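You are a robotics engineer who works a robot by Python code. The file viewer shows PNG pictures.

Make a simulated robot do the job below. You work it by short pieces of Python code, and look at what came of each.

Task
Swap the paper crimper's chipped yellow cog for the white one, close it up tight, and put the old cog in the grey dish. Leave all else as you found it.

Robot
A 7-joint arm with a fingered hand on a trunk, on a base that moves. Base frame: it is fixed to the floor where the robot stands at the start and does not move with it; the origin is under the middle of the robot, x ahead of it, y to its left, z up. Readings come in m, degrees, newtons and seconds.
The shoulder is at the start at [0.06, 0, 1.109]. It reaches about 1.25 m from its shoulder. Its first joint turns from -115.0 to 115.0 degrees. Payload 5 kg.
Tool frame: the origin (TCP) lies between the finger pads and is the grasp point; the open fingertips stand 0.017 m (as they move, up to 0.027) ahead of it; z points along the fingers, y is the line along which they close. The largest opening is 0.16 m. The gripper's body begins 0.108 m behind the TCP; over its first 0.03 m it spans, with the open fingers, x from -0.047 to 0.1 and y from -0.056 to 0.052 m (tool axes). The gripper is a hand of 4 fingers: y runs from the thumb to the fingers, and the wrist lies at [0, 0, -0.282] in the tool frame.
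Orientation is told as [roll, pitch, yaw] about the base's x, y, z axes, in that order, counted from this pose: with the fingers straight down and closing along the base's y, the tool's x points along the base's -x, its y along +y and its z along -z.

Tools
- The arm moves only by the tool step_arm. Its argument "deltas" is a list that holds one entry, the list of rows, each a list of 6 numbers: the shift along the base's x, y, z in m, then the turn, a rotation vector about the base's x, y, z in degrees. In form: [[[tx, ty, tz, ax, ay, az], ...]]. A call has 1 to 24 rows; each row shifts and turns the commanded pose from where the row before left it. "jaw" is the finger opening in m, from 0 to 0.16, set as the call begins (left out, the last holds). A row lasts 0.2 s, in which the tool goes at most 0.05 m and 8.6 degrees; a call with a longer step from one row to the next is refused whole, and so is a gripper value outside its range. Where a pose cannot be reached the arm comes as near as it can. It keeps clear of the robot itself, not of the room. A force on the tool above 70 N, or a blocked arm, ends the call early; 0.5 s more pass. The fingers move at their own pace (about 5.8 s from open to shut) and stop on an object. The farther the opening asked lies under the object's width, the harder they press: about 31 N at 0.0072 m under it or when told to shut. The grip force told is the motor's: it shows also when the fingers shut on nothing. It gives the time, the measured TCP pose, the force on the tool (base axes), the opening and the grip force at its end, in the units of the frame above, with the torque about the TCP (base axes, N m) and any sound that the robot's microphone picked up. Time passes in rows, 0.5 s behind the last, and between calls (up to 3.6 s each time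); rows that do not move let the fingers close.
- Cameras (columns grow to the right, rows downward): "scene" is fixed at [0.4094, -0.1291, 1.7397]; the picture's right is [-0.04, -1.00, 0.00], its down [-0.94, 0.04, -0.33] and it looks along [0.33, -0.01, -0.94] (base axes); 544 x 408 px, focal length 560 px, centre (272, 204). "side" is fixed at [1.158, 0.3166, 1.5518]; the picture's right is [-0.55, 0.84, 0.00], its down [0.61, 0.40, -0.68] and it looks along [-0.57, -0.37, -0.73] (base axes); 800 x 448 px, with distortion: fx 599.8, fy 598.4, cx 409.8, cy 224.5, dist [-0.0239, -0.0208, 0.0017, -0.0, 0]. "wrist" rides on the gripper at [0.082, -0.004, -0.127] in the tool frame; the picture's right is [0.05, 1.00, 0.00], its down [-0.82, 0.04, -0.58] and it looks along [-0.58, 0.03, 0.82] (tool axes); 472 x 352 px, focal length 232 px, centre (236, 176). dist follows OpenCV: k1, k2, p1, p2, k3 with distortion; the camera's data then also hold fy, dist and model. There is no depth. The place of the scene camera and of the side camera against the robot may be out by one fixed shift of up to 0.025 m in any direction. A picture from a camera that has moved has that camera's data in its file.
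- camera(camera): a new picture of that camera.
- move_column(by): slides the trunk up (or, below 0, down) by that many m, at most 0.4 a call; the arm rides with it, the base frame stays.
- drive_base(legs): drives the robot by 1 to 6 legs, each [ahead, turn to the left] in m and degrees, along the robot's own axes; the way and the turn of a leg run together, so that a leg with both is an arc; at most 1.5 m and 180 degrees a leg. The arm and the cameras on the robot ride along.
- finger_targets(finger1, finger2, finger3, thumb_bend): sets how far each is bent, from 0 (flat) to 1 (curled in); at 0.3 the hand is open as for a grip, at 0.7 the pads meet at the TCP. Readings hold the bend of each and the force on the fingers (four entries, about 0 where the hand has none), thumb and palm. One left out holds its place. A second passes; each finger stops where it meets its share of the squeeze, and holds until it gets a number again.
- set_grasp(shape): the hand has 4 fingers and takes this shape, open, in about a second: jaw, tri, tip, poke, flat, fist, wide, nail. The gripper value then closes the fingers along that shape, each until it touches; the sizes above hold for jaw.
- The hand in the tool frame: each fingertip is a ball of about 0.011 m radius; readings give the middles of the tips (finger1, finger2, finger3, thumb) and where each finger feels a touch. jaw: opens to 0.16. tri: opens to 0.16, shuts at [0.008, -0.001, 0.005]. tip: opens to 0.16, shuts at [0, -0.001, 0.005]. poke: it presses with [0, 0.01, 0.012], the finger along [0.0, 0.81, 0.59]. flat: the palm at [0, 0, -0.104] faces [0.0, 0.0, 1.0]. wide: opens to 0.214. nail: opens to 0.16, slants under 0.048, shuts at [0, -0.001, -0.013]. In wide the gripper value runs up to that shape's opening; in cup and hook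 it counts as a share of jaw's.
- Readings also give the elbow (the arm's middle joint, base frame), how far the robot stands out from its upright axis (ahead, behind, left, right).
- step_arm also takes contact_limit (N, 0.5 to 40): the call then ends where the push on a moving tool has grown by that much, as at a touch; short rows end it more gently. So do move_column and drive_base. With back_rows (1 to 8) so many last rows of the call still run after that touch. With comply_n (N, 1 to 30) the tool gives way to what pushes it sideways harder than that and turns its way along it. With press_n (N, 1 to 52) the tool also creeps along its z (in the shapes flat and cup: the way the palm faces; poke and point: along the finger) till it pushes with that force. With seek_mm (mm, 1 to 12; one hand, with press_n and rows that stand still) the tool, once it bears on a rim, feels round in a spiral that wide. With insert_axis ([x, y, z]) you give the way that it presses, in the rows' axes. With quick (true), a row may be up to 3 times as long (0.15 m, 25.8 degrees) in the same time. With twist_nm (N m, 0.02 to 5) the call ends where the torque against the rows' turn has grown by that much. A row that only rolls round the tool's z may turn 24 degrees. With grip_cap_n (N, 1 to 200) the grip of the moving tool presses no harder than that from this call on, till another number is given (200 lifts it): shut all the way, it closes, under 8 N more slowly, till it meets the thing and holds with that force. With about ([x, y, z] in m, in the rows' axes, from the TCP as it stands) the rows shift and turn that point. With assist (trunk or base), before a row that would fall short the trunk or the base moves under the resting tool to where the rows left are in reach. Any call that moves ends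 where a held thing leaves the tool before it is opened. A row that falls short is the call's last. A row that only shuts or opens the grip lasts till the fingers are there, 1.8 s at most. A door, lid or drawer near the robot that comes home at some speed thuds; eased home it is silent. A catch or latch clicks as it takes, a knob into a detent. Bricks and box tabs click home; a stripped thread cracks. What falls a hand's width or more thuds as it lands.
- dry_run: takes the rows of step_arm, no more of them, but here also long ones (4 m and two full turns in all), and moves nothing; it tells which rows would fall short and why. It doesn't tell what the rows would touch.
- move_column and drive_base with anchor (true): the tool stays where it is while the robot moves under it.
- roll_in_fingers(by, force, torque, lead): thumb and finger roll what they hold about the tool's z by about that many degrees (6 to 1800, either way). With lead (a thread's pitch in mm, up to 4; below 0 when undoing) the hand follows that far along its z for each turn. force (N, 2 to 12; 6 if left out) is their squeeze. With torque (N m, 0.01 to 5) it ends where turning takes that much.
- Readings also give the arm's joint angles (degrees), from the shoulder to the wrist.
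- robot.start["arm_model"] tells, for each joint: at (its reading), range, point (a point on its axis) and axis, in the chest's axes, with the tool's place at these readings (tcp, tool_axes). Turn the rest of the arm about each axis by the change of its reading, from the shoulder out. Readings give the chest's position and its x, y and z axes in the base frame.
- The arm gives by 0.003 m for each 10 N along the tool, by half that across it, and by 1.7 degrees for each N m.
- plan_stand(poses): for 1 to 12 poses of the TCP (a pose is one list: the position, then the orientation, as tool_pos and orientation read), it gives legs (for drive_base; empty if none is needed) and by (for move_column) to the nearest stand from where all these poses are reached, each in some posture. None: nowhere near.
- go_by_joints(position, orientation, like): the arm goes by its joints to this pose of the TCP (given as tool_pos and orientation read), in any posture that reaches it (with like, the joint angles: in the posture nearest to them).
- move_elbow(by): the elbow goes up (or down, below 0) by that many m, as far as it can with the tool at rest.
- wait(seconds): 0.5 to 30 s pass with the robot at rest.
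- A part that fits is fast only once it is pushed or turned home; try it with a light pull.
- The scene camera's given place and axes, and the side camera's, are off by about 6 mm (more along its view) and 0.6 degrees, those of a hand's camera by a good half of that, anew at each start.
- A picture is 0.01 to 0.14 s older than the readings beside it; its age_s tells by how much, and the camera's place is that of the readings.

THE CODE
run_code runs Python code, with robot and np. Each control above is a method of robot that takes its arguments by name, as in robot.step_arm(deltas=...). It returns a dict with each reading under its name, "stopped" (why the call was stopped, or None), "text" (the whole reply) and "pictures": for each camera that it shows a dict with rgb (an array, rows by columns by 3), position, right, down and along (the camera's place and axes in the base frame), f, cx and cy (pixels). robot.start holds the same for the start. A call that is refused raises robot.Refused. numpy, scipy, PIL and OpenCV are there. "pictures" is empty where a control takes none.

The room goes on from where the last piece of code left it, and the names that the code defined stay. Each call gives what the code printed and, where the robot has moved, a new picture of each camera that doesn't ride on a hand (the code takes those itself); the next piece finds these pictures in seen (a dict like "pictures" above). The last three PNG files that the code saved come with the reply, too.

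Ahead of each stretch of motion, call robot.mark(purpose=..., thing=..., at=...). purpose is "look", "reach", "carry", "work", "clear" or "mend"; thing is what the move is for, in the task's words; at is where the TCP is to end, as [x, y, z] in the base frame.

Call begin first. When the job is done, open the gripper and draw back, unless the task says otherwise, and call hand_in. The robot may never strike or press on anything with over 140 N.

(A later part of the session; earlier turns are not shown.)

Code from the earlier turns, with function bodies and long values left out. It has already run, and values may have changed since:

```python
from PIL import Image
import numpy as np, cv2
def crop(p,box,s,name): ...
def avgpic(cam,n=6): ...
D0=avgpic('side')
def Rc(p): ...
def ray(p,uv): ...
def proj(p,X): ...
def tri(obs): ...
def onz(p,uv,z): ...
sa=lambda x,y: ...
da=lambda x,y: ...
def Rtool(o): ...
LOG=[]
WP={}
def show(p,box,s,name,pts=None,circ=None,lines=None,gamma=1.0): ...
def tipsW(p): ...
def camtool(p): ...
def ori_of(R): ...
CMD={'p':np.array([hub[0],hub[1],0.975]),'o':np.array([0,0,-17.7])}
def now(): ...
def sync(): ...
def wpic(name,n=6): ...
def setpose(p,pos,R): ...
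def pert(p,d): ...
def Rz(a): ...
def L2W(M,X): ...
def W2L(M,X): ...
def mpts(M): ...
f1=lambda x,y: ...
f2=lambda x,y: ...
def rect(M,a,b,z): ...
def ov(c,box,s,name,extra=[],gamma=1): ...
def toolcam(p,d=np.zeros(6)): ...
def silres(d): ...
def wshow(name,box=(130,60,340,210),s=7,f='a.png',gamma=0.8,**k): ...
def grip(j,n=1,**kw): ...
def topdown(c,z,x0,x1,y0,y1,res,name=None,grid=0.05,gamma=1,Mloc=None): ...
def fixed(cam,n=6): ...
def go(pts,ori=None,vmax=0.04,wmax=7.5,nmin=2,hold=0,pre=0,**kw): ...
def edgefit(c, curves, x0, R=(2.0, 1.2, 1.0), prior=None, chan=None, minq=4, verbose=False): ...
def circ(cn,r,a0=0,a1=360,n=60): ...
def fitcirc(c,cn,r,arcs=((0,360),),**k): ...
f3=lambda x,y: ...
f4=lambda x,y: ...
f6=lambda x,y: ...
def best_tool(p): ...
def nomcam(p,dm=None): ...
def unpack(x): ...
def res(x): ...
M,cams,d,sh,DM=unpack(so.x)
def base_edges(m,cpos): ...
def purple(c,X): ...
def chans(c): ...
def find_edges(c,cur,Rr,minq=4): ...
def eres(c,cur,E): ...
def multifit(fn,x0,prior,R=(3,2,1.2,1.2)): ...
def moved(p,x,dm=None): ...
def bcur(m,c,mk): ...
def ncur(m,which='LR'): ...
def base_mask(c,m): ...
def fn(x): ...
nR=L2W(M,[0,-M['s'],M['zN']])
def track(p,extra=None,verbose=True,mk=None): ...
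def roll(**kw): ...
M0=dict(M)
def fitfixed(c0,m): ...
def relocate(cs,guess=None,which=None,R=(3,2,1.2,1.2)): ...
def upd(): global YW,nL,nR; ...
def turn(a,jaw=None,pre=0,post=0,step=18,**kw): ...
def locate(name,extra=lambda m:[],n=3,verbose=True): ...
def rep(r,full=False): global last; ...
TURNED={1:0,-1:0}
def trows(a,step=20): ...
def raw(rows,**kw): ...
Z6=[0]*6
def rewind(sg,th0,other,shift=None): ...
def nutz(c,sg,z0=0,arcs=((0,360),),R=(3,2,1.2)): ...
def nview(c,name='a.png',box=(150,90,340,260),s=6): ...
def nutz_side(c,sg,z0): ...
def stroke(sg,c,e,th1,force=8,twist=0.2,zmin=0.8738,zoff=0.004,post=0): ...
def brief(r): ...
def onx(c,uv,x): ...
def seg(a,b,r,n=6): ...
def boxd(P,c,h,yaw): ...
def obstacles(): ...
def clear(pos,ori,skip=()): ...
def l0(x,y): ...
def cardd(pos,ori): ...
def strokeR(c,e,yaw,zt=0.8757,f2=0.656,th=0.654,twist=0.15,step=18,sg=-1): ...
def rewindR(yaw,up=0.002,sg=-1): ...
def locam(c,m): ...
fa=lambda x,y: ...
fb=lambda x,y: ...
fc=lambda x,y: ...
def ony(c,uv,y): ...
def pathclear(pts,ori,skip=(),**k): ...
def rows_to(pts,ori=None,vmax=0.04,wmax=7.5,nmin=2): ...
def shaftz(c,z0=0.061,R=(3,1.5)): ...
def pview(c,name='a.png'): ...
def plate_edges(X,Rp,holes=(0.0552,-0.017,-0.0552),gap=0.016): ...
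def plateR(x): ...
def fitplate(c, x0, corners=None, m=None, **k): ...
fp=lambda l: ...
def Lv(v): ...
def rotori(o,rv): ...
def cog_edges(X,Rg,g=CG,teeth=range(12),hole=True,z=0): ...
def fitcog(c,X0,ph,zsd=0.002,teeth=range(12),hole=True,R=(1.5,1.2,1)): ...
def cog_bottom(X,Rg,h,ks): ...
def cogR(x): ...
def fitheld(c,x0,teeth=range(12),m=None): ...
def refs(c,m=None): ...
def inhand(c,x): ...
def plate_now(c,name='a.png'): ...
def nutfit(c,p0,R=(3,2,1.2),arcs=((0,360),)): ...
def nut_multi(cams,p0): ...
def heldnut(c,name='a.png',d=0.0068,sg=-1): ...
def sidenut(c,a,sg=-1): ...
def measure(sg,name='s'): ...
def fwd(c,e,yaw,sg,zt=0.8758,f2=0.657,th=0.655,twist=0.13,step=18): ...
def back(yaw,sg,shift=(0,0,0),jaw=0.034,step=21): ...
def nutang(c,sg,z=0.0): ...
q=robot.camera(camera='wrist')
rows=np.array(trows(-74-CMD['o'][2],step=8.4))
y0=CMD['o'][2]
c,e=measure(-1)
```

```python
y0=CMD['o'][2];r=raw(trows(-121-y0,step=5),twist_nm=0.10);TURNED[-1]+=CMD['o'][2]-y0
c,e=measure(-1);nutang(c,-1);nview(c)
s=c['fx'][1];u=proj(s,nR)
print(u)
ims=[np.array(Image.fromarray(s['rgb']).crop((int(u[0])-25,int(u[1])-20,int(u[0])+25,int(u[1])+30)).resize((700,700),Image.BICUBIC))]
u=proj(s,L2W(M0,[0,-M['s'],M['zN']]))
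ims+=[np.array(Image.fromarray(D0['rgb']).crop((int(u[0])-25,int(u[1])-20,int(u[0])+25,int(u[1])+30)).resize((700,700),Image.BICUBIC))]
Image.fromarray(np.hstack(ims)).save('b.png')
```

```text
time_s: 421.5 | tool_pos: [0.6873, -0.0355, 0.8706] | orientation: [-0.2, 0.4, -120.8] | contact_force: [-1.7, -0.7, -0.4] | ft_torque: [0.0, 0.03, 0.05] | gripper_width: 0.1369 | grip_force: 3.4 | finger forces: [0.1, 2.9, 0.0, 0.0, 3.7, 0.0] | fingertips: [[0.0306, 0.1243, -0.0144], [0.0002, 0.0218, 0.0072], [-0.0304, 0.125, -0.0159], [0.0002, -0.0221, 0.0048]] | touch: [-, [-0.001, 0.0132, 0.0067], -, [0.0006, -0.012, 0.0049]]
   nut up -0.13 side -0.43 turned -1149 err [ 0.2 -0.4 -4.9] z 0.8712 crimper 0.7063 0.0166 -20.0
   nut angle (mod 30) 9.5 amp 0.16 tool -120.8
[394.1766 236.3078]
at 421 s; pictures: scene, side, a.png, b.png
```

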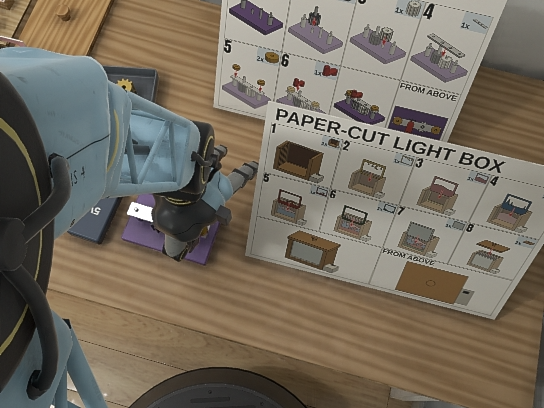

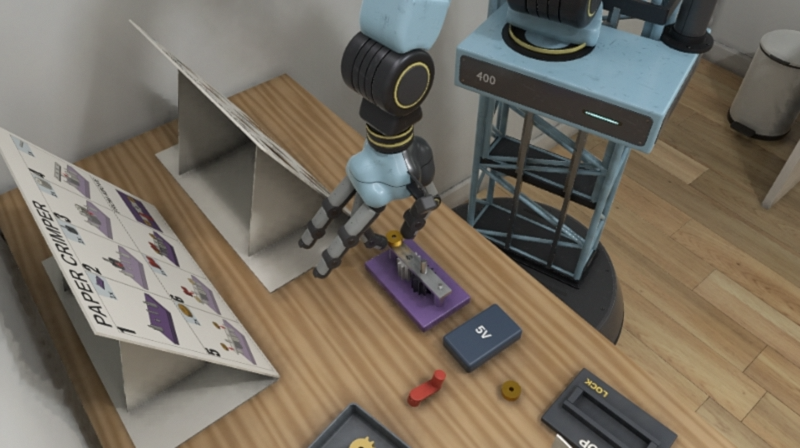

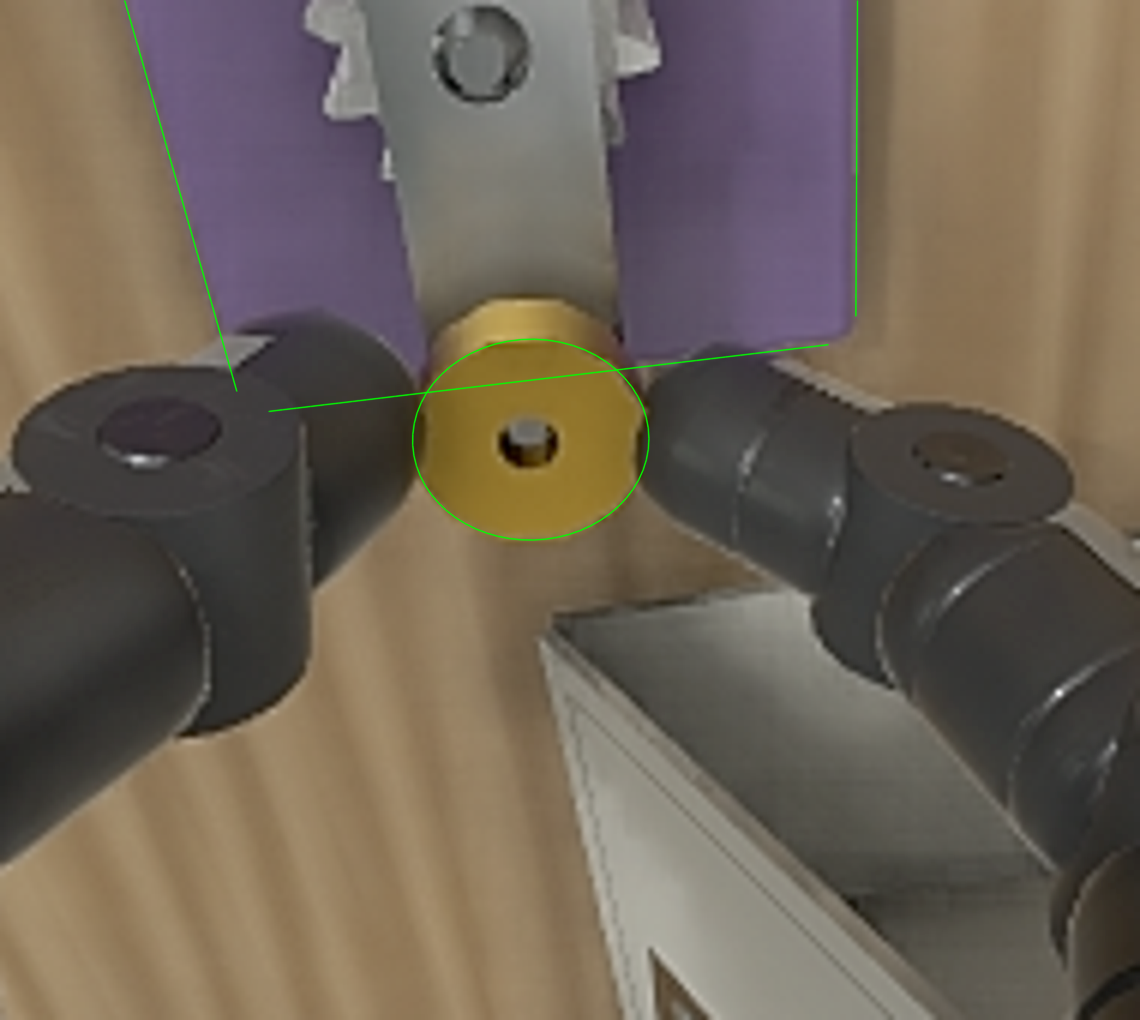

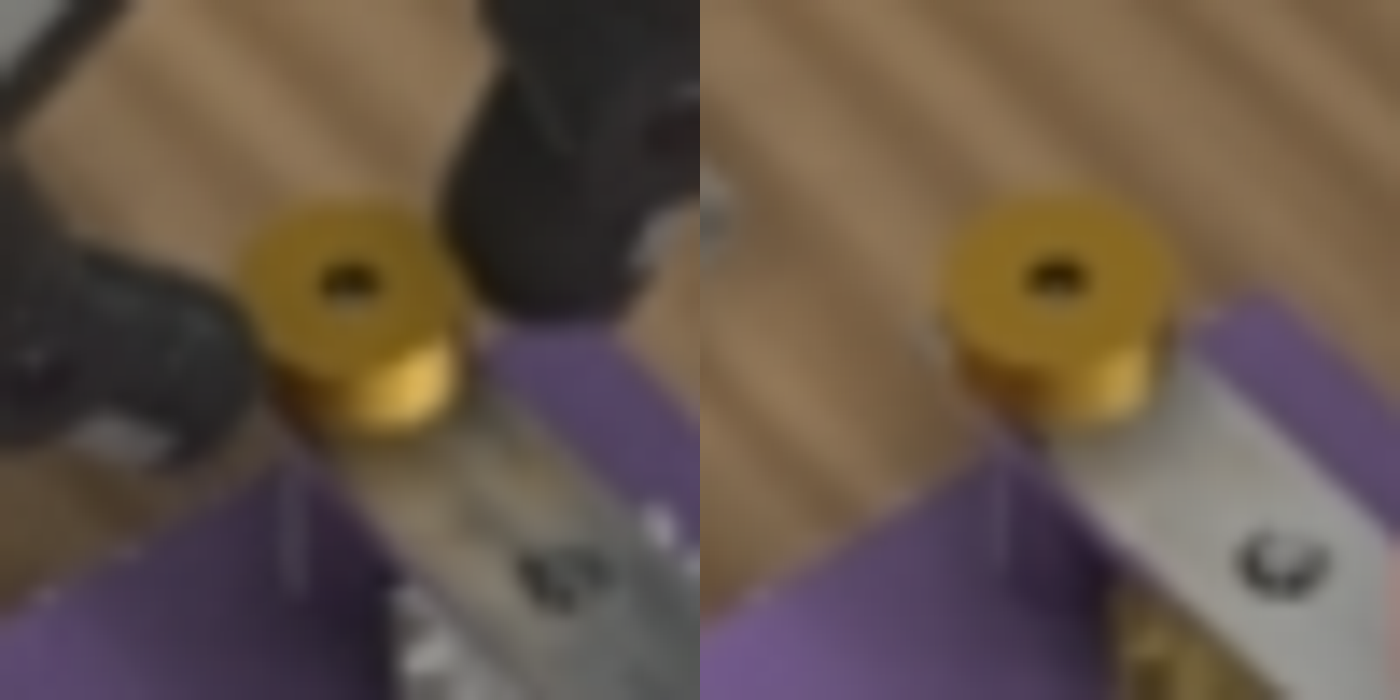

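```python
def deep(sg,y0,y1,e,f2=0.664,th=0.661,twist=0.12,step=5,zt=0.8705):
    global c
    rows=np.array(trows(y0-CMD['o'][2],step=14))
    d=np.r_[0.5*e[:2],0.6*(zt-c['T'][2])]*(np.linalg.norm(np.r_[e[:2],zt-c['T'][2]])>0.0012)
    r=raw([Z6,list(d)+[0,0,0]]+rows.tolist(),jaw=0.034,grip_cap_n=24,twist_nm=0.12)
    assert not r['stopped'] and max(r['finger forces'])<0.6,'touch'
    c,e=measure(sg);nutang(c,sg)
    if np.linalg.norm(e[:2])>0.0016: raw([list(0.55*e[:2])+[0,0,0,0]])
    r=rep(robot.finger_targets(finger2=f2,thumb_bend=th));ff=r['finger forces'];assert min(ff[1],ff[4])>2
    ya=CMD['o'][2];r=raw(trows(y1-ya,step=step),twist_nm=twist);TURNED[sg]+=CMD['o'][2]-ya
    print('   F',r['contact_force'],r['ft_torque'],r.get('touch'),r['orientation'],r['stopped'],[l for l in r['text'].split('\n') if 'heard' in l])
    c,e=measure(sg);nutang(c,sg);return r,e
QUIET=True
r,e=deep(-1,-78,-121,e);nview(c)
```

```text
423.3 [0.6879, -0.0345, 0.8709] 0.035 [0.1, 0.0, 0.1, 0.1, 0.0, 0.0]
   nut up -0.31 side -3.76 turned -1149 err [ 0.4 -0.3 -3.4] z 0.8697 crimper 0.7063 0.0166 -19.8
   nut angle (mod 30) 10.1 amp 0.14 tool -77.6
424.6 [0.6864, -0.0347, 0.8711] 0.1346 [0.0, 9.1, 0.0, 0.0, 11.8, 0.0] [-0.74, -0.34, 1.83]
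426.9 [0.6867, -0.0345, 0.8709] 0.1345 [0.1, 8.1, 0.1, 0.0, 11.7, 0.0]
   F [-2.3, 2.5, 0.3] [0.01, -0.01, 0.12] [None, [0.0006, 0.014, 0.0072], None, [0.0002, -0.0106, 0.006]] [-0.1, 0.3, -120.4] None []
   nut up -1.18 side -0.58 turned -1192 err [ 1.2 -1.4 -5.5] z 0.8719 crimper 0.7063 0.0166 -20.2
   nut angle (mod 30) 6.5 amp 0.15 tool -120.3
at 427 s; pictures: scene, side, a.png
```

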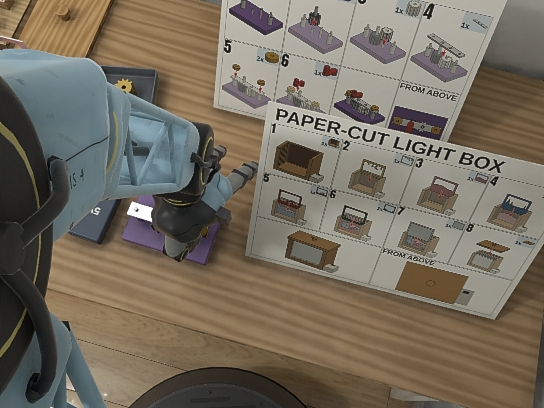

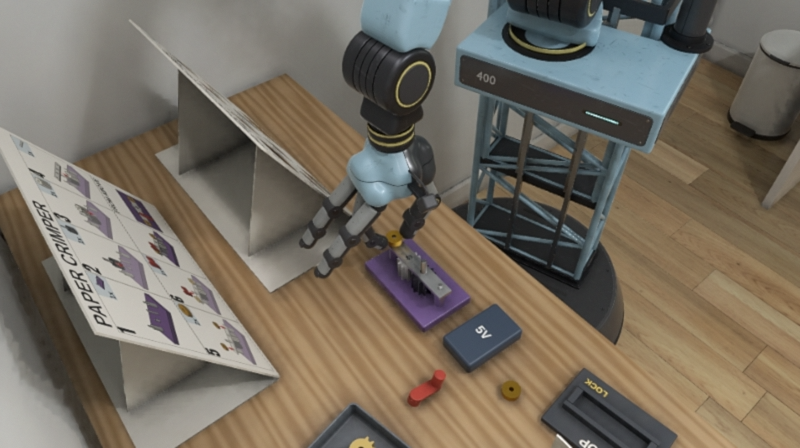

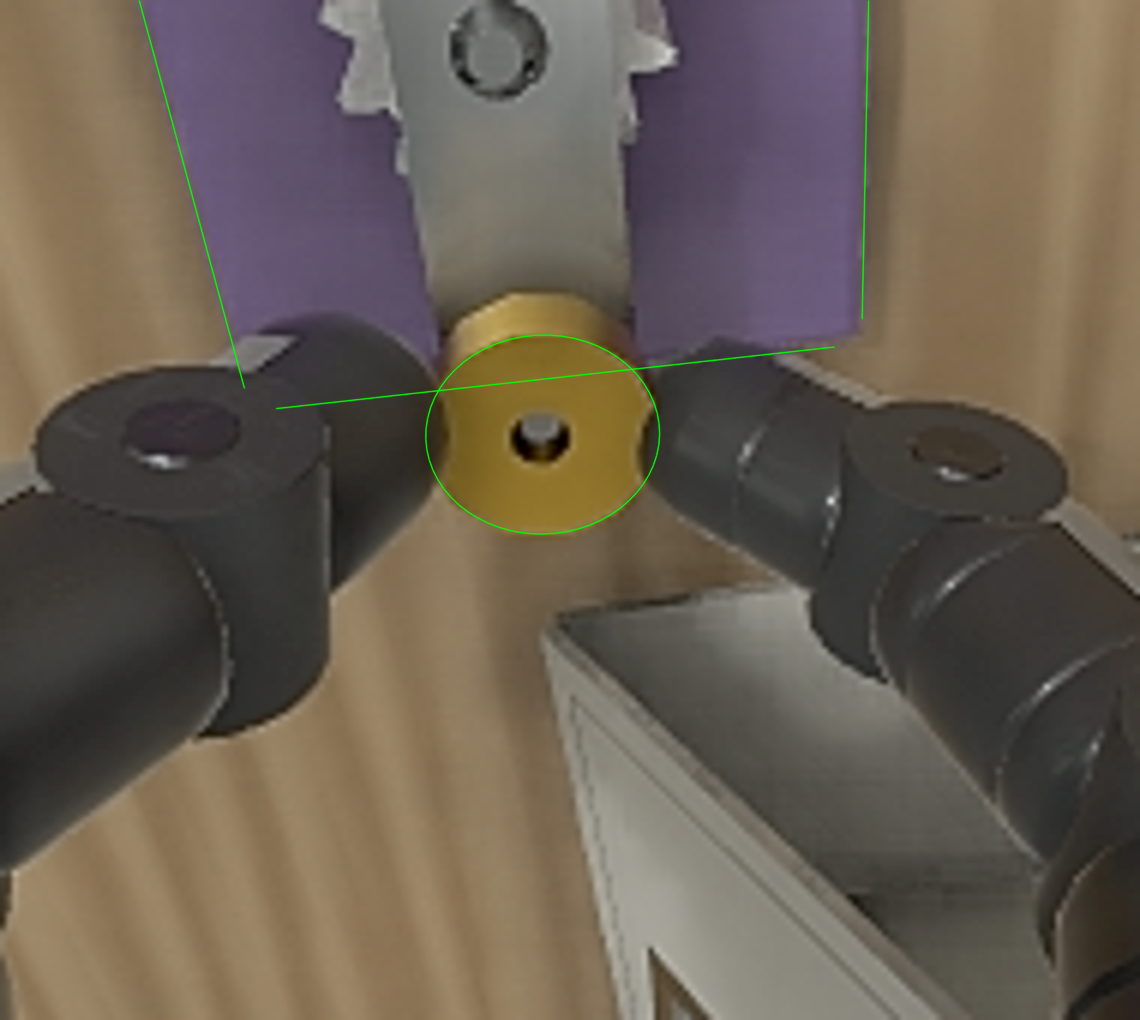

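```python
for r_ in LOG:
    if 20<r_['time_s']<70:
        extra=[l for l in r_['text'].split('\n') if not l.startswith(('time_s','tool_pos','orientation','contact_force','mean force','ft_torque','gripper_width','grip_force','shape','bend','finger forces','fingertips','touch','joint','elbow','trunk','robot x','stands','chest'))]
        print(r_['time_s'],r_['tool_pos'][2],r_['orientation'][2],r_['finger forces'],'T',r_['ft_torque'][2],extra)
Msave=dict(M)
for k in ['r2','r4','r5','r6']:
    cc=moved(WP[k],np.zeros(6));m=relocate([cc],guess=(0.7187,0.0122,-27));M.update(m);upd();print(k,round(nutz(cc,-1,0)[0]*1000,2));nutang(cc,-1)
M.update(Msave);upd()
```

```text
20.2 0.8204 -18.9 [0.0, 0.1, 0.1, 0.0, 0.3, 0.0] T 0.01 []
25.0 0.914 -108.1 [0.0, 0.0, 0.0, 0.1, 0.1, 0.0] T 0.01 []
26.3 0.8647 -108.0 [0.0, 0.0, 0.1, 0.0, 0.0, 0.1] T 0.05 []
27.7 0.8667 -108.0 [0.0, 0.0, 0.1, 0.1, 0.0, 0.0] T 0.0 []
52.8 0.873 -58.1 [0.1, 0.0, 0.0, 0.0, 0.1, 0.1] T -0.03 ['fingers rolled: -164.0', 'strokes: 3', 'stopped: the grip shut on nothing']
53.9 0.9017 -58.1 [0.0, 0.0, 0.1, 0.0, 0.0, 0.1] T 0.03 []
57.1 0.8947 -138.0 [0.0, 0.0, 0.0, 0.0, 0.1, 0.1] T 0.01 []
58.5 0.8687 -137.9 [0.0, 0.1, 0.0, 0.0, 0.1, 0.0] T 0.01 []
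59.4 0.8712 -137.9 [0.1, 0.1, 0.0, 0.0, 0.0, 0.1] T 0.02 []
60.8 0.8708 -137.9 [0.0, 7.1, 0.0, 0.1, 6.3, 0.1] T 0.02 []
62.9 0.8716 -70.1 [0.0, 6.4, 0.0, 0.1, 7.0, 0.0] T 0.0 []
64.4 0.8724 -70.1 [0.0, 0.1, 0.1, 0.0, 0.0, 0.1] T 0.01 []
66.6 0.8728 -168.8 [0.0, 0.1, 0.0, 0.0, 0.0, 0.0] T -0.01 []
67.9 0.8729 -168.4 [0.0, 7.6, 0.0, 0.1, 7.7, 0.0] T 0.02 []
69.8 0.8733 -67.6 [0.0, 6.3, 0.0, 0.0, 9.3, 0.1] T -0.02 []
crimper [  0.7198   0.0123 -27.9633] sd [0.0002 0.0003 0.1544] [[28, 27, 0, 11]]
r2 -0.22
   nut angle (mod 30) 0.9 amp 0.13 tool -120.0
crimper [  0.7195   0.0113 -27.7174] sd [0.0003 0.0006 0.1362] [[29, 27, 0, 7]]
r4 -0.78
   nut angle (mod 30) 1.2 amp 0.14 tool -120.0
crimper [  0.7201   0.0118 -27.9904] sd [0.0001 0.0002 0.1013] [[32, 24, 0, 7]]
r5 0.08
   nut angle (mod 30) 1.8 amp 0.18 tool -90.0
crimper [  0.7201   0.0107 -27.6789] sd [0.0001 0.0001 0.1219] [[27, 26, 9, 18]]
r6 0.21
   nut angle (mod 30) 26.9 amp 0.16 tool -67.1
at 427 s; pictures: none, as the robot has not moved
```

```python
r,e=deep(-1,-89,-104,e,f2=0.668,th=0.661,twist=0.17,step=3,zt=0.870);nview(c)
```

```text
428.4 [0.6875, -0.0357, 0.8703] 0.0342 [0.0, 0.0, 0.0, 0.1, 0.0, 0.1]
   nut up -0.23 side 0.29 turned -1192 err [-0.2  1.4 -2.6] z 0.8689 crimper 0.7063 0.0167 -19.7
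   nut angle (mod 30) 7.6 amp 0.13 tool -88.6
429.6 [0.6868, -0.0355, 0.8695] 0.1352 [0.0, 9.8, 0.0, 0.1, 12.4, 0.0] [-0.82, 0.27, 0.73]
431.2 [0.6867, -0.0353, 0.8695] 0.1352 [0.0, 10.0, 0.0, 0.1, 12.2, 0.0]
   F [-3.4, 0.6, 0.5] [0.0, -0.08, 0.13] [None, [-0.0006, 0.014, 0.0081], None, [0.0013, -0.0109, 0.0037]] [0.0, 0.2, -103.4] None []
   nut up -1.16 side -0.25 turned -1207 err [ 0.9  0.3 -2.8] z 0.8691 crimper 0.7064 0.0166 -19.9
   nut angle (mod 30) 26.5 amp 0.16 tool -103.4
at 431 s; pictures: scene, side, a.png
```

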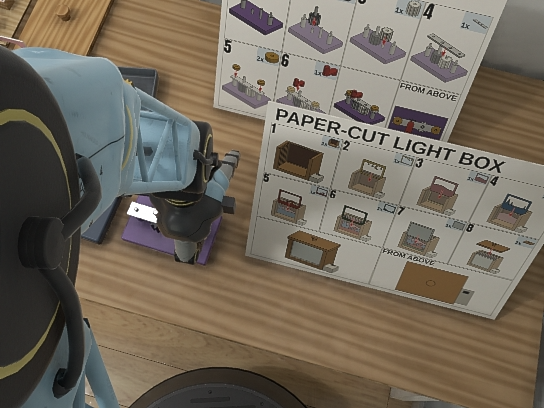

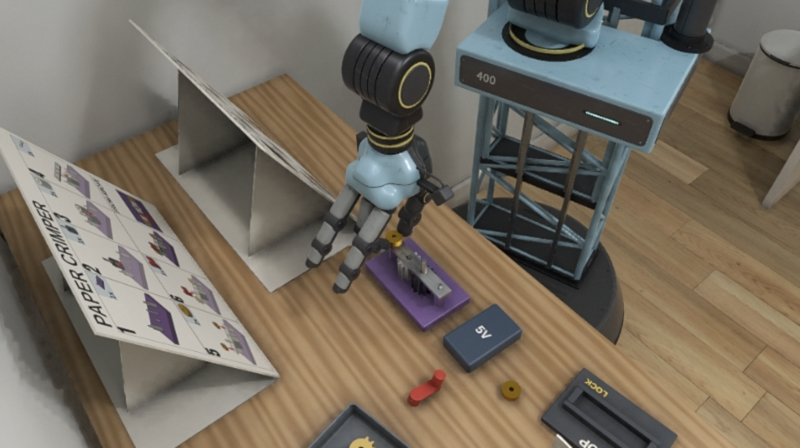

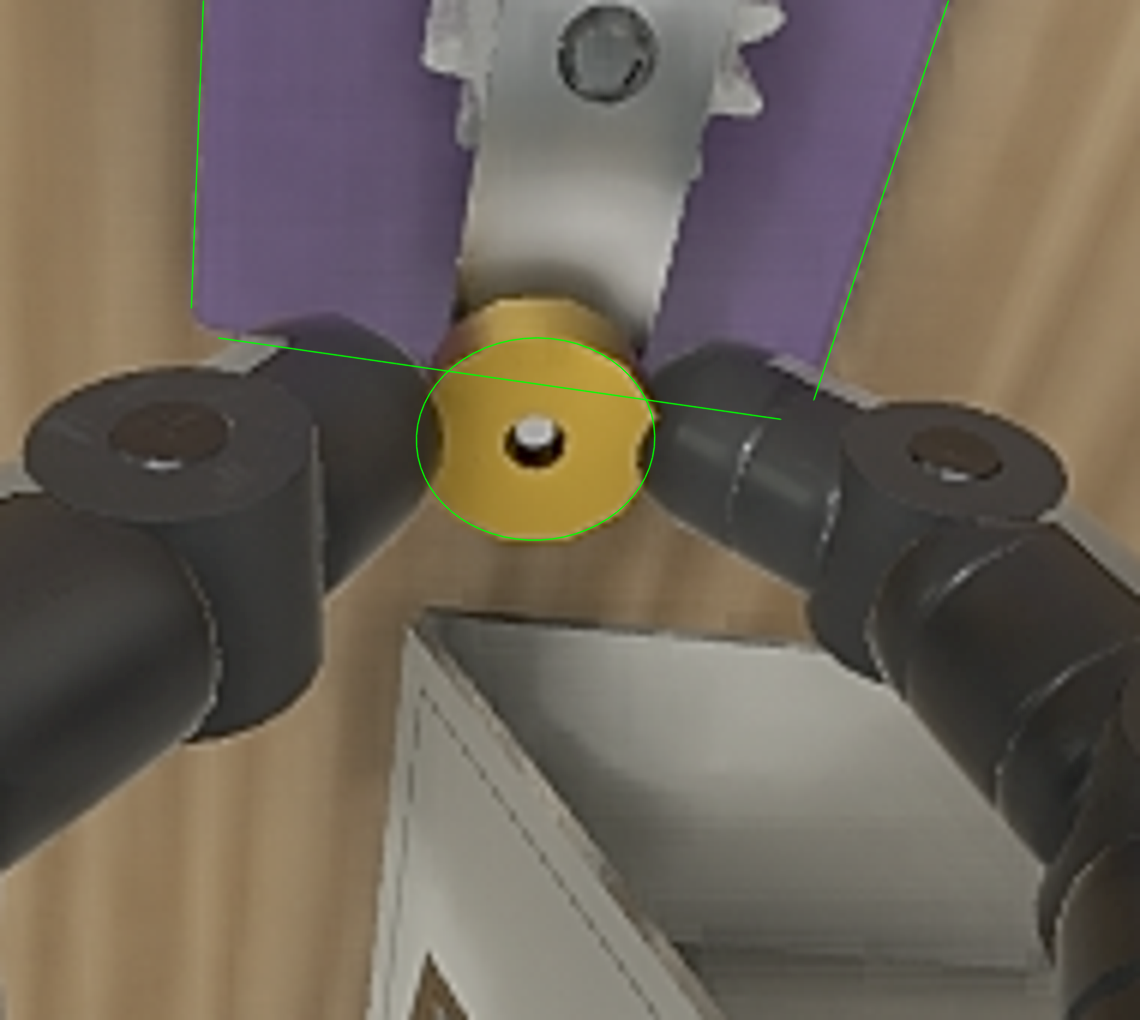

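```python
ya=CMD['o'][2];r=raw(trows(-121-ya,step=3),twist_nm=0.09);TURNED[-1]+=CMD['o'][2]-ya
print('   F',r['contact_force'],r['ft_torque'],r.get('touch'),r['orientation'],r['stopped'],[l for l in r['text'].split('\n') if 'heard' in l])
c,e=measure(-1);nutang(c,-1);nview(c)
WP['Rtight']=WP['s']
x=nut_multi([c['fx'][1]],np.array([0.789,0.218,0.8125]))
for cc in c['fx']: print(fitcirc(cc,np.array([0.789,0.218,0.8125]),0.0128,R=(3,1.5,1.2)))
for yaw in (-130,-115,-100,-85,-70,-60,-45): print(yaw,clear([0.789,0.218,0.8185],[0,0,yaw]))
```

```text
432.8 [0.6869, -0.035, 0.8699] 0.1355 [0.0, 8.3, 0.1, 0.0, 14.4, 0.0]
   F [-5.5, 2.1, 0.1] [0.01, -0.07, 0.17] [None, [-0.0007, 0.0143, 0.0085], None, [0.0011, -0.0125, 0.0039]] [-0.1, 0.2, -120.2] None []
   nut up -0.45 side -0.56 turned -1224 err [ 0.9  0.  -3.8] z 0.8701 crimper 0.7064 0.0167 -20.2
   nut angle (mod 30) 12.8 amp 0.16 tool -120.2
[0.7885 0.2178 0.8121 0.0127] [1.8602 0.4823 3.5    0.1372]
(array([0.7883, 0.2149, 0.8125]), np.float64(0.017482089504177466))
(array([0.7887, 0.2179, 0.8125]), np.float64(0.012691719782554588))
-130 [('crank', -17), ('dish', 14), ('rack', 14)]
-115 [('crank', 8), ('rack', 17), ('dish', 18)]
-100 [('dish', 12), ('battery', 31), ('crank', 34)]
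-85 [('battery', 21), ('rack', 22), ('dish', 24)]
-70 [('rack', -1), ('battery', 14), ('dish', 55)]
-60 [('rack', -13), ('battery', 10), ('crank', 71)]
-45 [('rack', -7), ('battery', 6), ('crank', 62)]
at 433 s; pictures: scene, side, a.png
```

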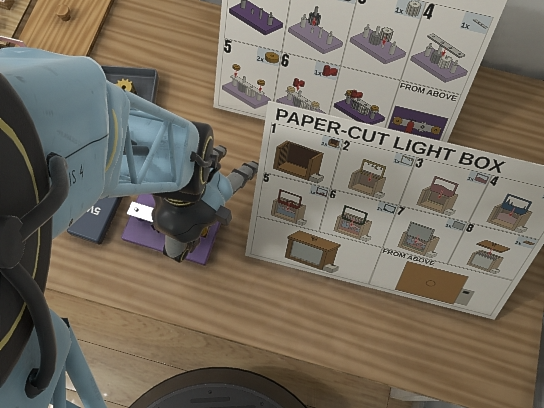

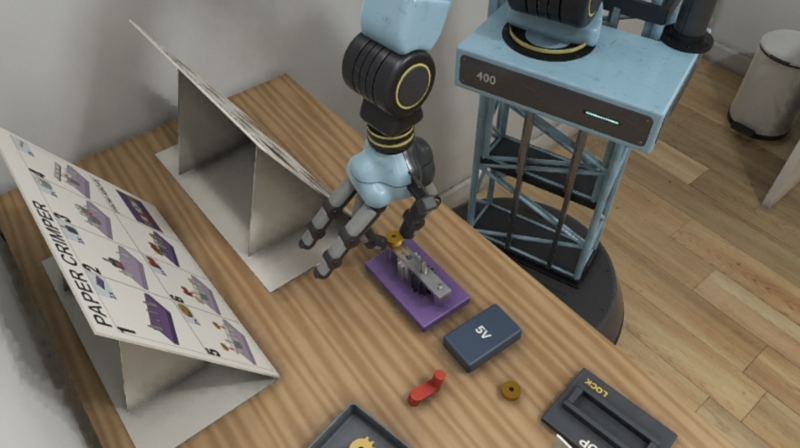

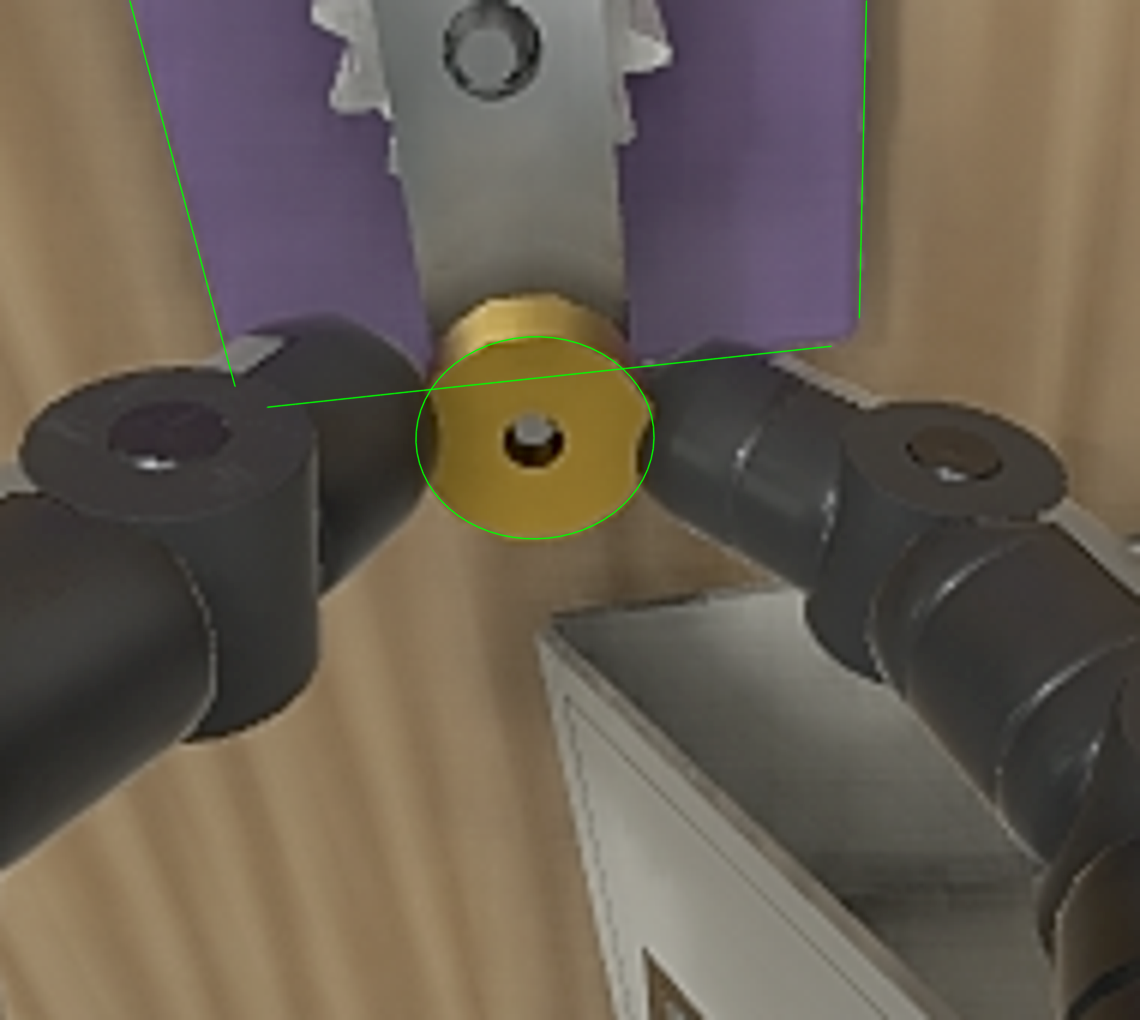

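```python
QUIET=False
CMD['o']=np.array([0,0,-121.0])
NLP=np.array([0.7887,0.2179])
robot.mark(purpose='clear',thing='thumb nut',at=[float(a) for a in CMD['p']])
r=raw([Z6,Z6],jaw=0.036)
robot.mark(purpose='reach',thing='second thumb nut',at=[0.7887,0.2179,0.8185])
pts=[CMD['p']+[0,0,0.04],np.r_[NLP-[0.01,0.03],0.905],np.r_[NLP,0.842]]
ROT=[0.1,0.8];pathclear(pts,[0,0,-92],vmax=0.04)
r=go(pts,[0,0,-92],vmax=0.04);ROT=[0,1]
c=locate('u1')
x=nut_multi([c],np.r_[NLP,0.8125])
a,b=fitcirc(c,np.r_[NLP,0.8125],0.0128,R=(4,2,1.2));print(a,b)
def polyang(c,a):
    t=np.radians(np.arange(0,360,1.5));rr=np.arange(0.0108,0.0148,0.0001)
    P=a+rr[None,:,None]*np.c_[np.cos(t),np.sin(t),0*t][:,None,:]
    uv=proj(c,P.reshape(-1,3)).reshape(len(t),len(rr),2).astype(np.float32)-0.5
    im=cv2.remap(c['rgb'].astype(np.float32),uv[...,0],uv[...,1],cv2.INTER_CUBIC)
    g=(np.diff(im,axis=1)**2).sum(2)**2;re=(g*(rr[1:]-0.00005)).sum(1)/g.sum(1)
    ty=c['R'][:,1];ok=(np.abs(np.cos(t)*ty[0]+np.sin(t)*ty[1])<0.9)&(np.abs(re-np.median(re))<0.0006)
    A=np.c_[np.cos(12*t),np.sin(12*t),np.ones_like(t),np.cos(t),np.sin(t),np.cos(2*t),np.sin(2*t)][ok];q=np.linalg.lstsq(A,re[ok],rcond=None)[0]
    ang=(np.degrees(np.arctan2(q[1],q[0]))/12)%30;print('vertex',round(ang,1),'amp',round(np.hypot(*q[:2])*1000,2),'flat yaws',[round(ang+15+30*k) for k in range(-6,-2)]);return ang
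polyang(c,a)
Image.fromarray(c['rgb']).resize((1416,1056),Image.BICUBIC).save('a.png')
```

```text
time_s: 434.3 | tool_pos: [0.6895, -0.0367, 0.8701] | orientation: [-0.1, 0.2, -120.5] | contact_force: [0.2, 0.4, 0.6] | mean force: [-1.93, 0.37, -0.03] | ft_torque: [-0.02, -0.01, -0.01] | gripper_width: 0.037 | grip_force: 0.0 | finger forces: [0.1, 0.0, 0.0, 0.0, 0.0, 0.0] | fingertips: [[0.0306, 0.1243, -0.0144], [0.0001, 0.0288, 0.006], [-0.0304, 0.125, -0.0159], [0.0008, -0.0306, 0.0039]]
[('works', 1), ('card1', 20), ('works', 26), ('shaft', 21), ('works', 24), ('works', 31), ('works', 57), ('crank', 56), ('battery', 44), ('dish', 29), ('dish', 23)]
time_s: 437.1 | tool_pos: [0.7913, 0.2164, 0.8414] | orientation: [-0.2, 0.3, -91.6] | contact_force: [0.1, 1.0, 0.6] | ft_torque: [-0.03, -0.01, 0.0] | gripper_width: 0.0365 | grip_force: 0.1 | finger forces: [0.0, 0.0, 0.0, 0.0, 0.0, 0.0] | fingertips: [[0.0302, 0.1249, -0.0149], [0.0001, 0.0288, 0.006], [-0.0304, 0.125, -0.0159], [0.0008, -0.0306, 0.0039]]
  cmd [0.7887 0.2179 0.842 ] [  0.   0. -92.] cam [0.7916 0.2179 0.8433] [ -0.04   0.19 -91.68]
crimper [  0.706    0.0165 -19.8128] moved [-0.4 -0.2  0.3] tool [0.7907 0.2168 0.8424] [ -0.1   0.3 -91.6] true-cmd [ 2.  -1.1  0.4] true-read [-0.6  0.4  1. ] cost 22
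[0.7878 0.217  0.81   0.0131] [0.0773 1.4258 2.777  0.2424]
[0.7878 0.2183 0.8125] 0.012827047246250755
vertex 18.7 amp 0.16 flat yaws [-146, -116, -86, -56]
at 437 s; pictures: scene, side, a.png
```

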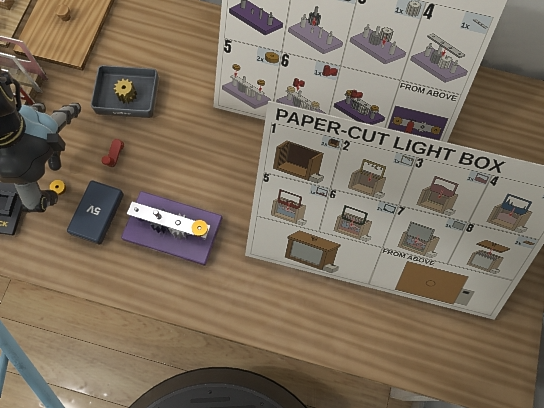

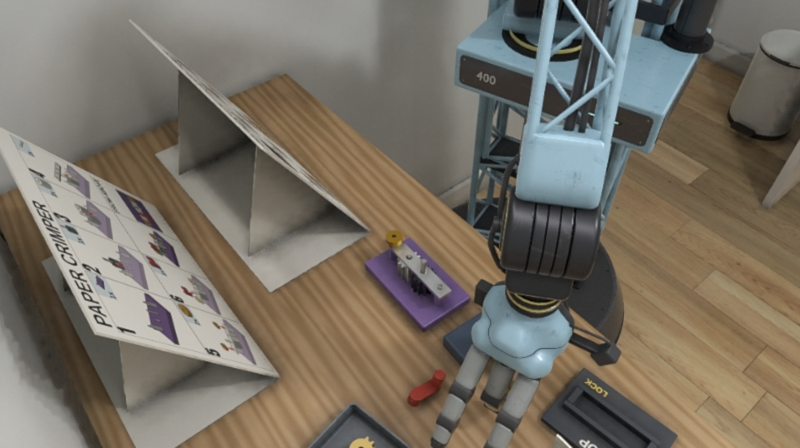

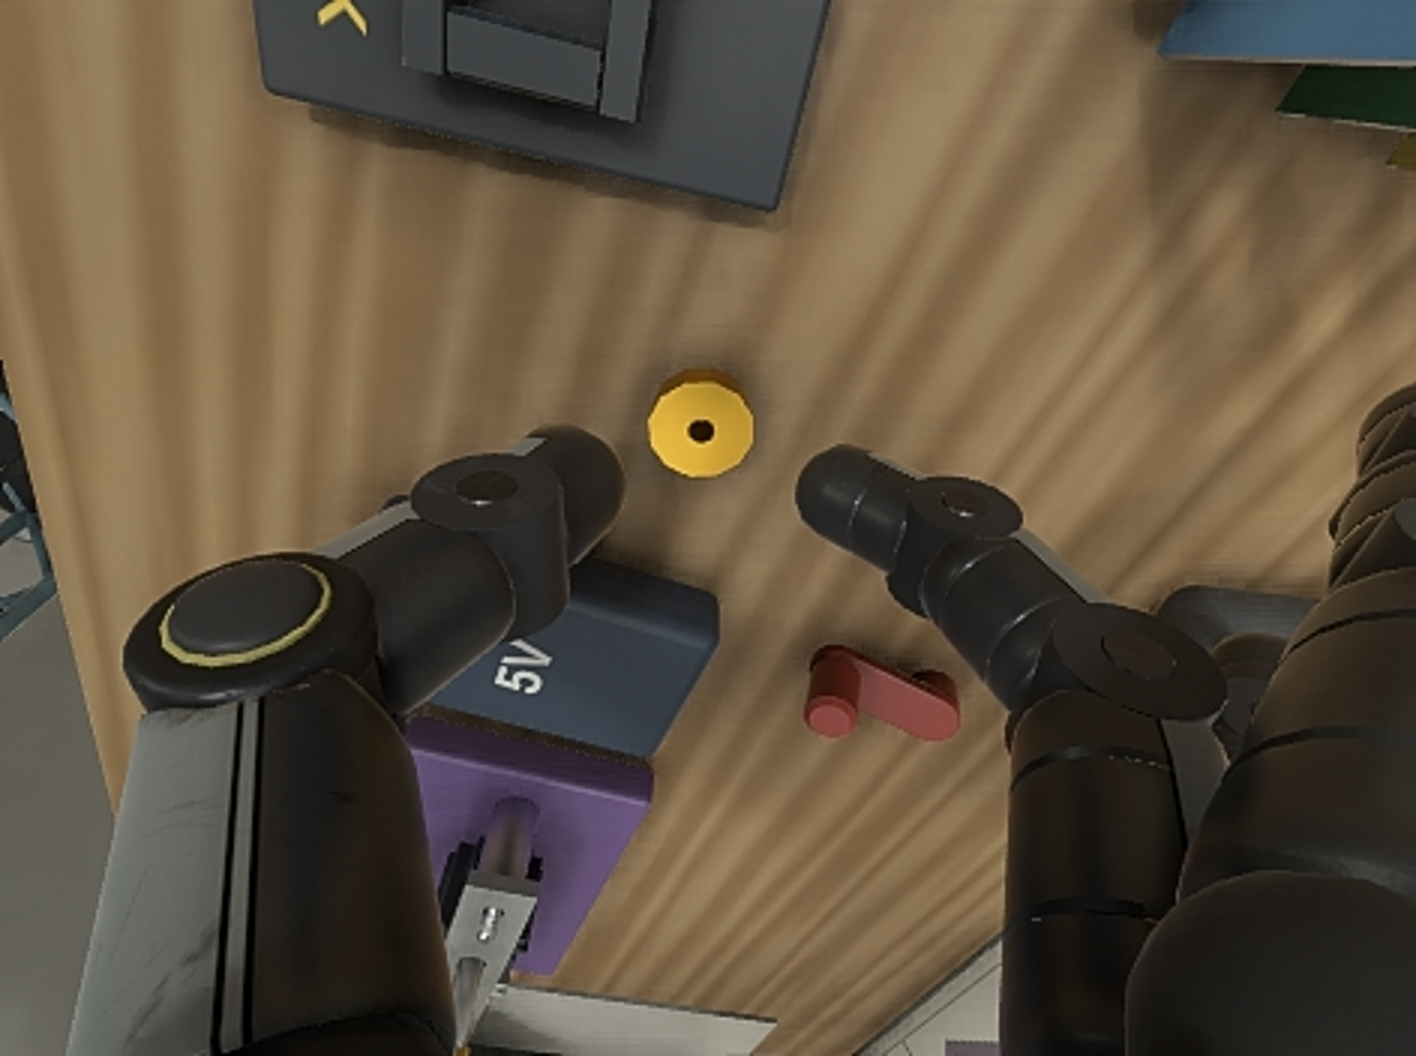

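```python
CMD['p']=c['T'].copy();CMD['o']=ori_of(c['R']);cu1=c
r=go([[a[0],a[1],0.8212]],[0,0,-86],vmax=0.008,contact_limit=2.5)
c=locate('u2')
a,b=fitcirc(c,a,0.0128,R=(3,2,1.2));print(a,b,'in tool',(c['R'].T@(a-c['T'])*1000).round(2))
nutfit(c,a);polyang(c,a)
show(c,(170,100,310,240),6,'a.png',gamma=0.8,circ=[(a,b)])
```

```text
time_s: 438.7 | tool_pos: [0.7876, 0.2195, 0.8213] | orientation: [0.2, 0.0, -86.0] | contact_force: [-0.2, -0.2, -0.6] | ft_torque: [0.0, 0.02, 0.01] | gripper_width: 0.0365 | grip_force: 0.0 | finger forces: [0.0, 0.0, 0.1, 0.0, 0.0, 0.0] | fingertips: [[0.0302, 0.1249, -0.0149], [0.0001, 0.0288, 0.006], [-0.0304, 0.125, -0.0159], [0.0008, -0.0306, 0.0039]]
  cmd [0.7878 0.2183 0.8212] [  0.   0. -86.] cam [0.7878 0.2201 0.823 ] [  0.27   0.11 -86.03]
crimper [  0.706    0.0166 -19.9521] moved [ 0.   0.1 -0.1] tool [0.7875 0.2191 0.8213] [  0.2   0.1 -86. ] true-cmd [-0.2  0.8  0.1] true-read [-0.1 -0.4 -0. ] cost 17
[0.7884 0.218  0.8125] 0.012818652719979095 in tool [-1.22  0.76  8.78]
nut [0.7884 0.218  0.8126] in tool [-1.16  0.76  8.72] sd [0.09 0.37 0.61]
vertex 18.5 amp 0.12 flat yaws [-147, -117, -87, -57]
at 439 s; pictures: scene, side, a.png
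```

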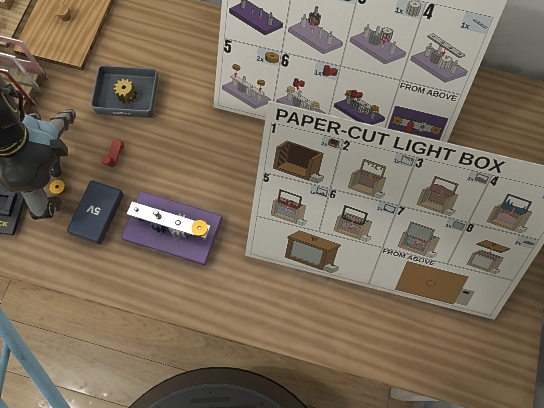

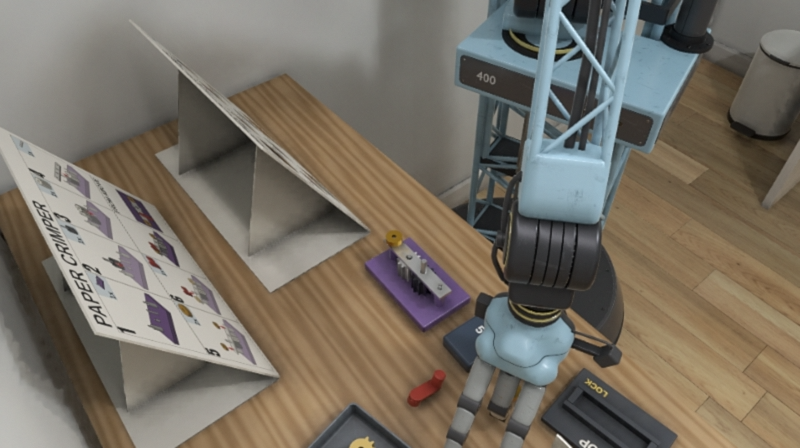

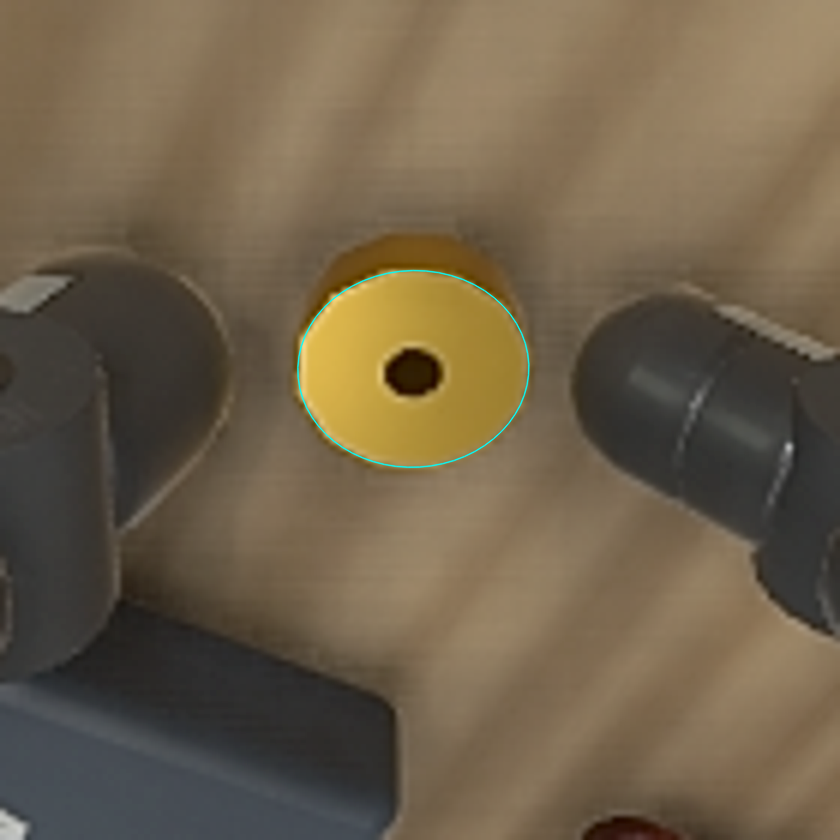

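```python
CMD['p']=c['T'].copy()
d=c['R']@[-0.0008,0.0008,0]
r=raw([[d[0],d[1],-0.0015,0,0,0],Z6,Z6,Z6,Z6],press_n=4)
c=locate('u3')
a,b=fitcirc(c,a,0.0128,R=(3,2,1.2));it=c['R'].T@(a-c['T']);print(a,b,'in tool',(it*1000).round(2))
nutfit(c,a)
if abs(it[0]+0.0003)<0.0008 and it[2]<0.007:
    CMD['p']=c['T'].copy()
    r=raw([Z6]*7,jaw=0.0,grip_cap_n=7,press_n=4)
    c=locate('u4')
    a,b=fitcirc(c,a,0.0128,R=(3,2,1.2));print(a,b,'in tool',(c['R'].T@(a-c['T'])*1000).round(2))
show(c,(170,100,310,240),6,'a.png',gamma=0.8,circ=[(a,b)])
```

```text
time_s: 439.8 | tool_pos: [0.7876, 0.2179, 0.8177] | orientation: [0.0, 0.1, -86.0] | contact_force: [-1.1, -0.1, 3.8] | mean force: [-0.44, 0.11, 4.06] | ft_torque: [-0.04, 0.04, -0.01] | gripper_width: 0.0371 | grip_force: 0.1 | finger forces: [0.0, 0.4, 0.0, 0.0, 2.8, 0.0] | fingertips: [[0.0302, 0.1249, -0.0149], [0.0001, 0.0288, 0.006], [-0.0304, 0.125, -0.0159], [0.0008, -0.0306, 0.0039]] | touch: [-, [-0.0021, 0.0264, 0.0192], -, [-0.0009, -0.0348, 0.0193]]
crimper [  0.706    0.0165 -19.9155] moved [-0.  -0.1  0. ] tool [0.7883 0.2182 0.8192] [ -0.   0. -86.] true-cmd [-0.  -0.2 -0.6] true-read [0.7 0.3 1.5] cost 17
[0.7879 0.2175 0.8125] 0.01285001635773066 in tool [-0.66 -0.52  6.71]
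nut [0.7879 0.2177 0.8127] in tool [-0.53 -0.52  6.51] sd [0.08 0.38 0.61]
time_s: 442.2 | tool_pos: [0.7872, 0.2182, 0.8178] | orientation: [0.0, 0.1, -86.0] | contact_force: [-1.4, -0.4, 3.4] | mean force: [-1.35, 0.07, 3.64] | ft_torque: [0.0, 0.14, -0.02] | gripper_width: 0.0213 | grip_force: 7.4 | finger forces: [0.0, 5.8, 0.1, 0.1, 8.8, 0.0] | fingertips: [[0.0302, 0.0961, 0.0044], [0.0002, 0.019, 0.0052], [-0.0301, 0.0953, 0.0052], [0.0001, -0.0248, 0.0039]] | touch: [-, [-0.0004, 0.0103, 0.0064], -, [-0.0002, -0.0194, 0.0108]]
crimper [  0.706    0.0164 -19.8539] moved [ 0.  -0.1  0.1] tool [0.7882 0.2183 0.819 ] [ -0.   0. -86.] true-cmd [-0.2  0.1 -0.2] true-read [1.  0.1 1.2] cost 18
[0.786  0.2173 0.8125] 0.012857193824067475 in tool [-0.81 -2.2   6.48]
at 442 s; pictures: scene, side, a.png
```

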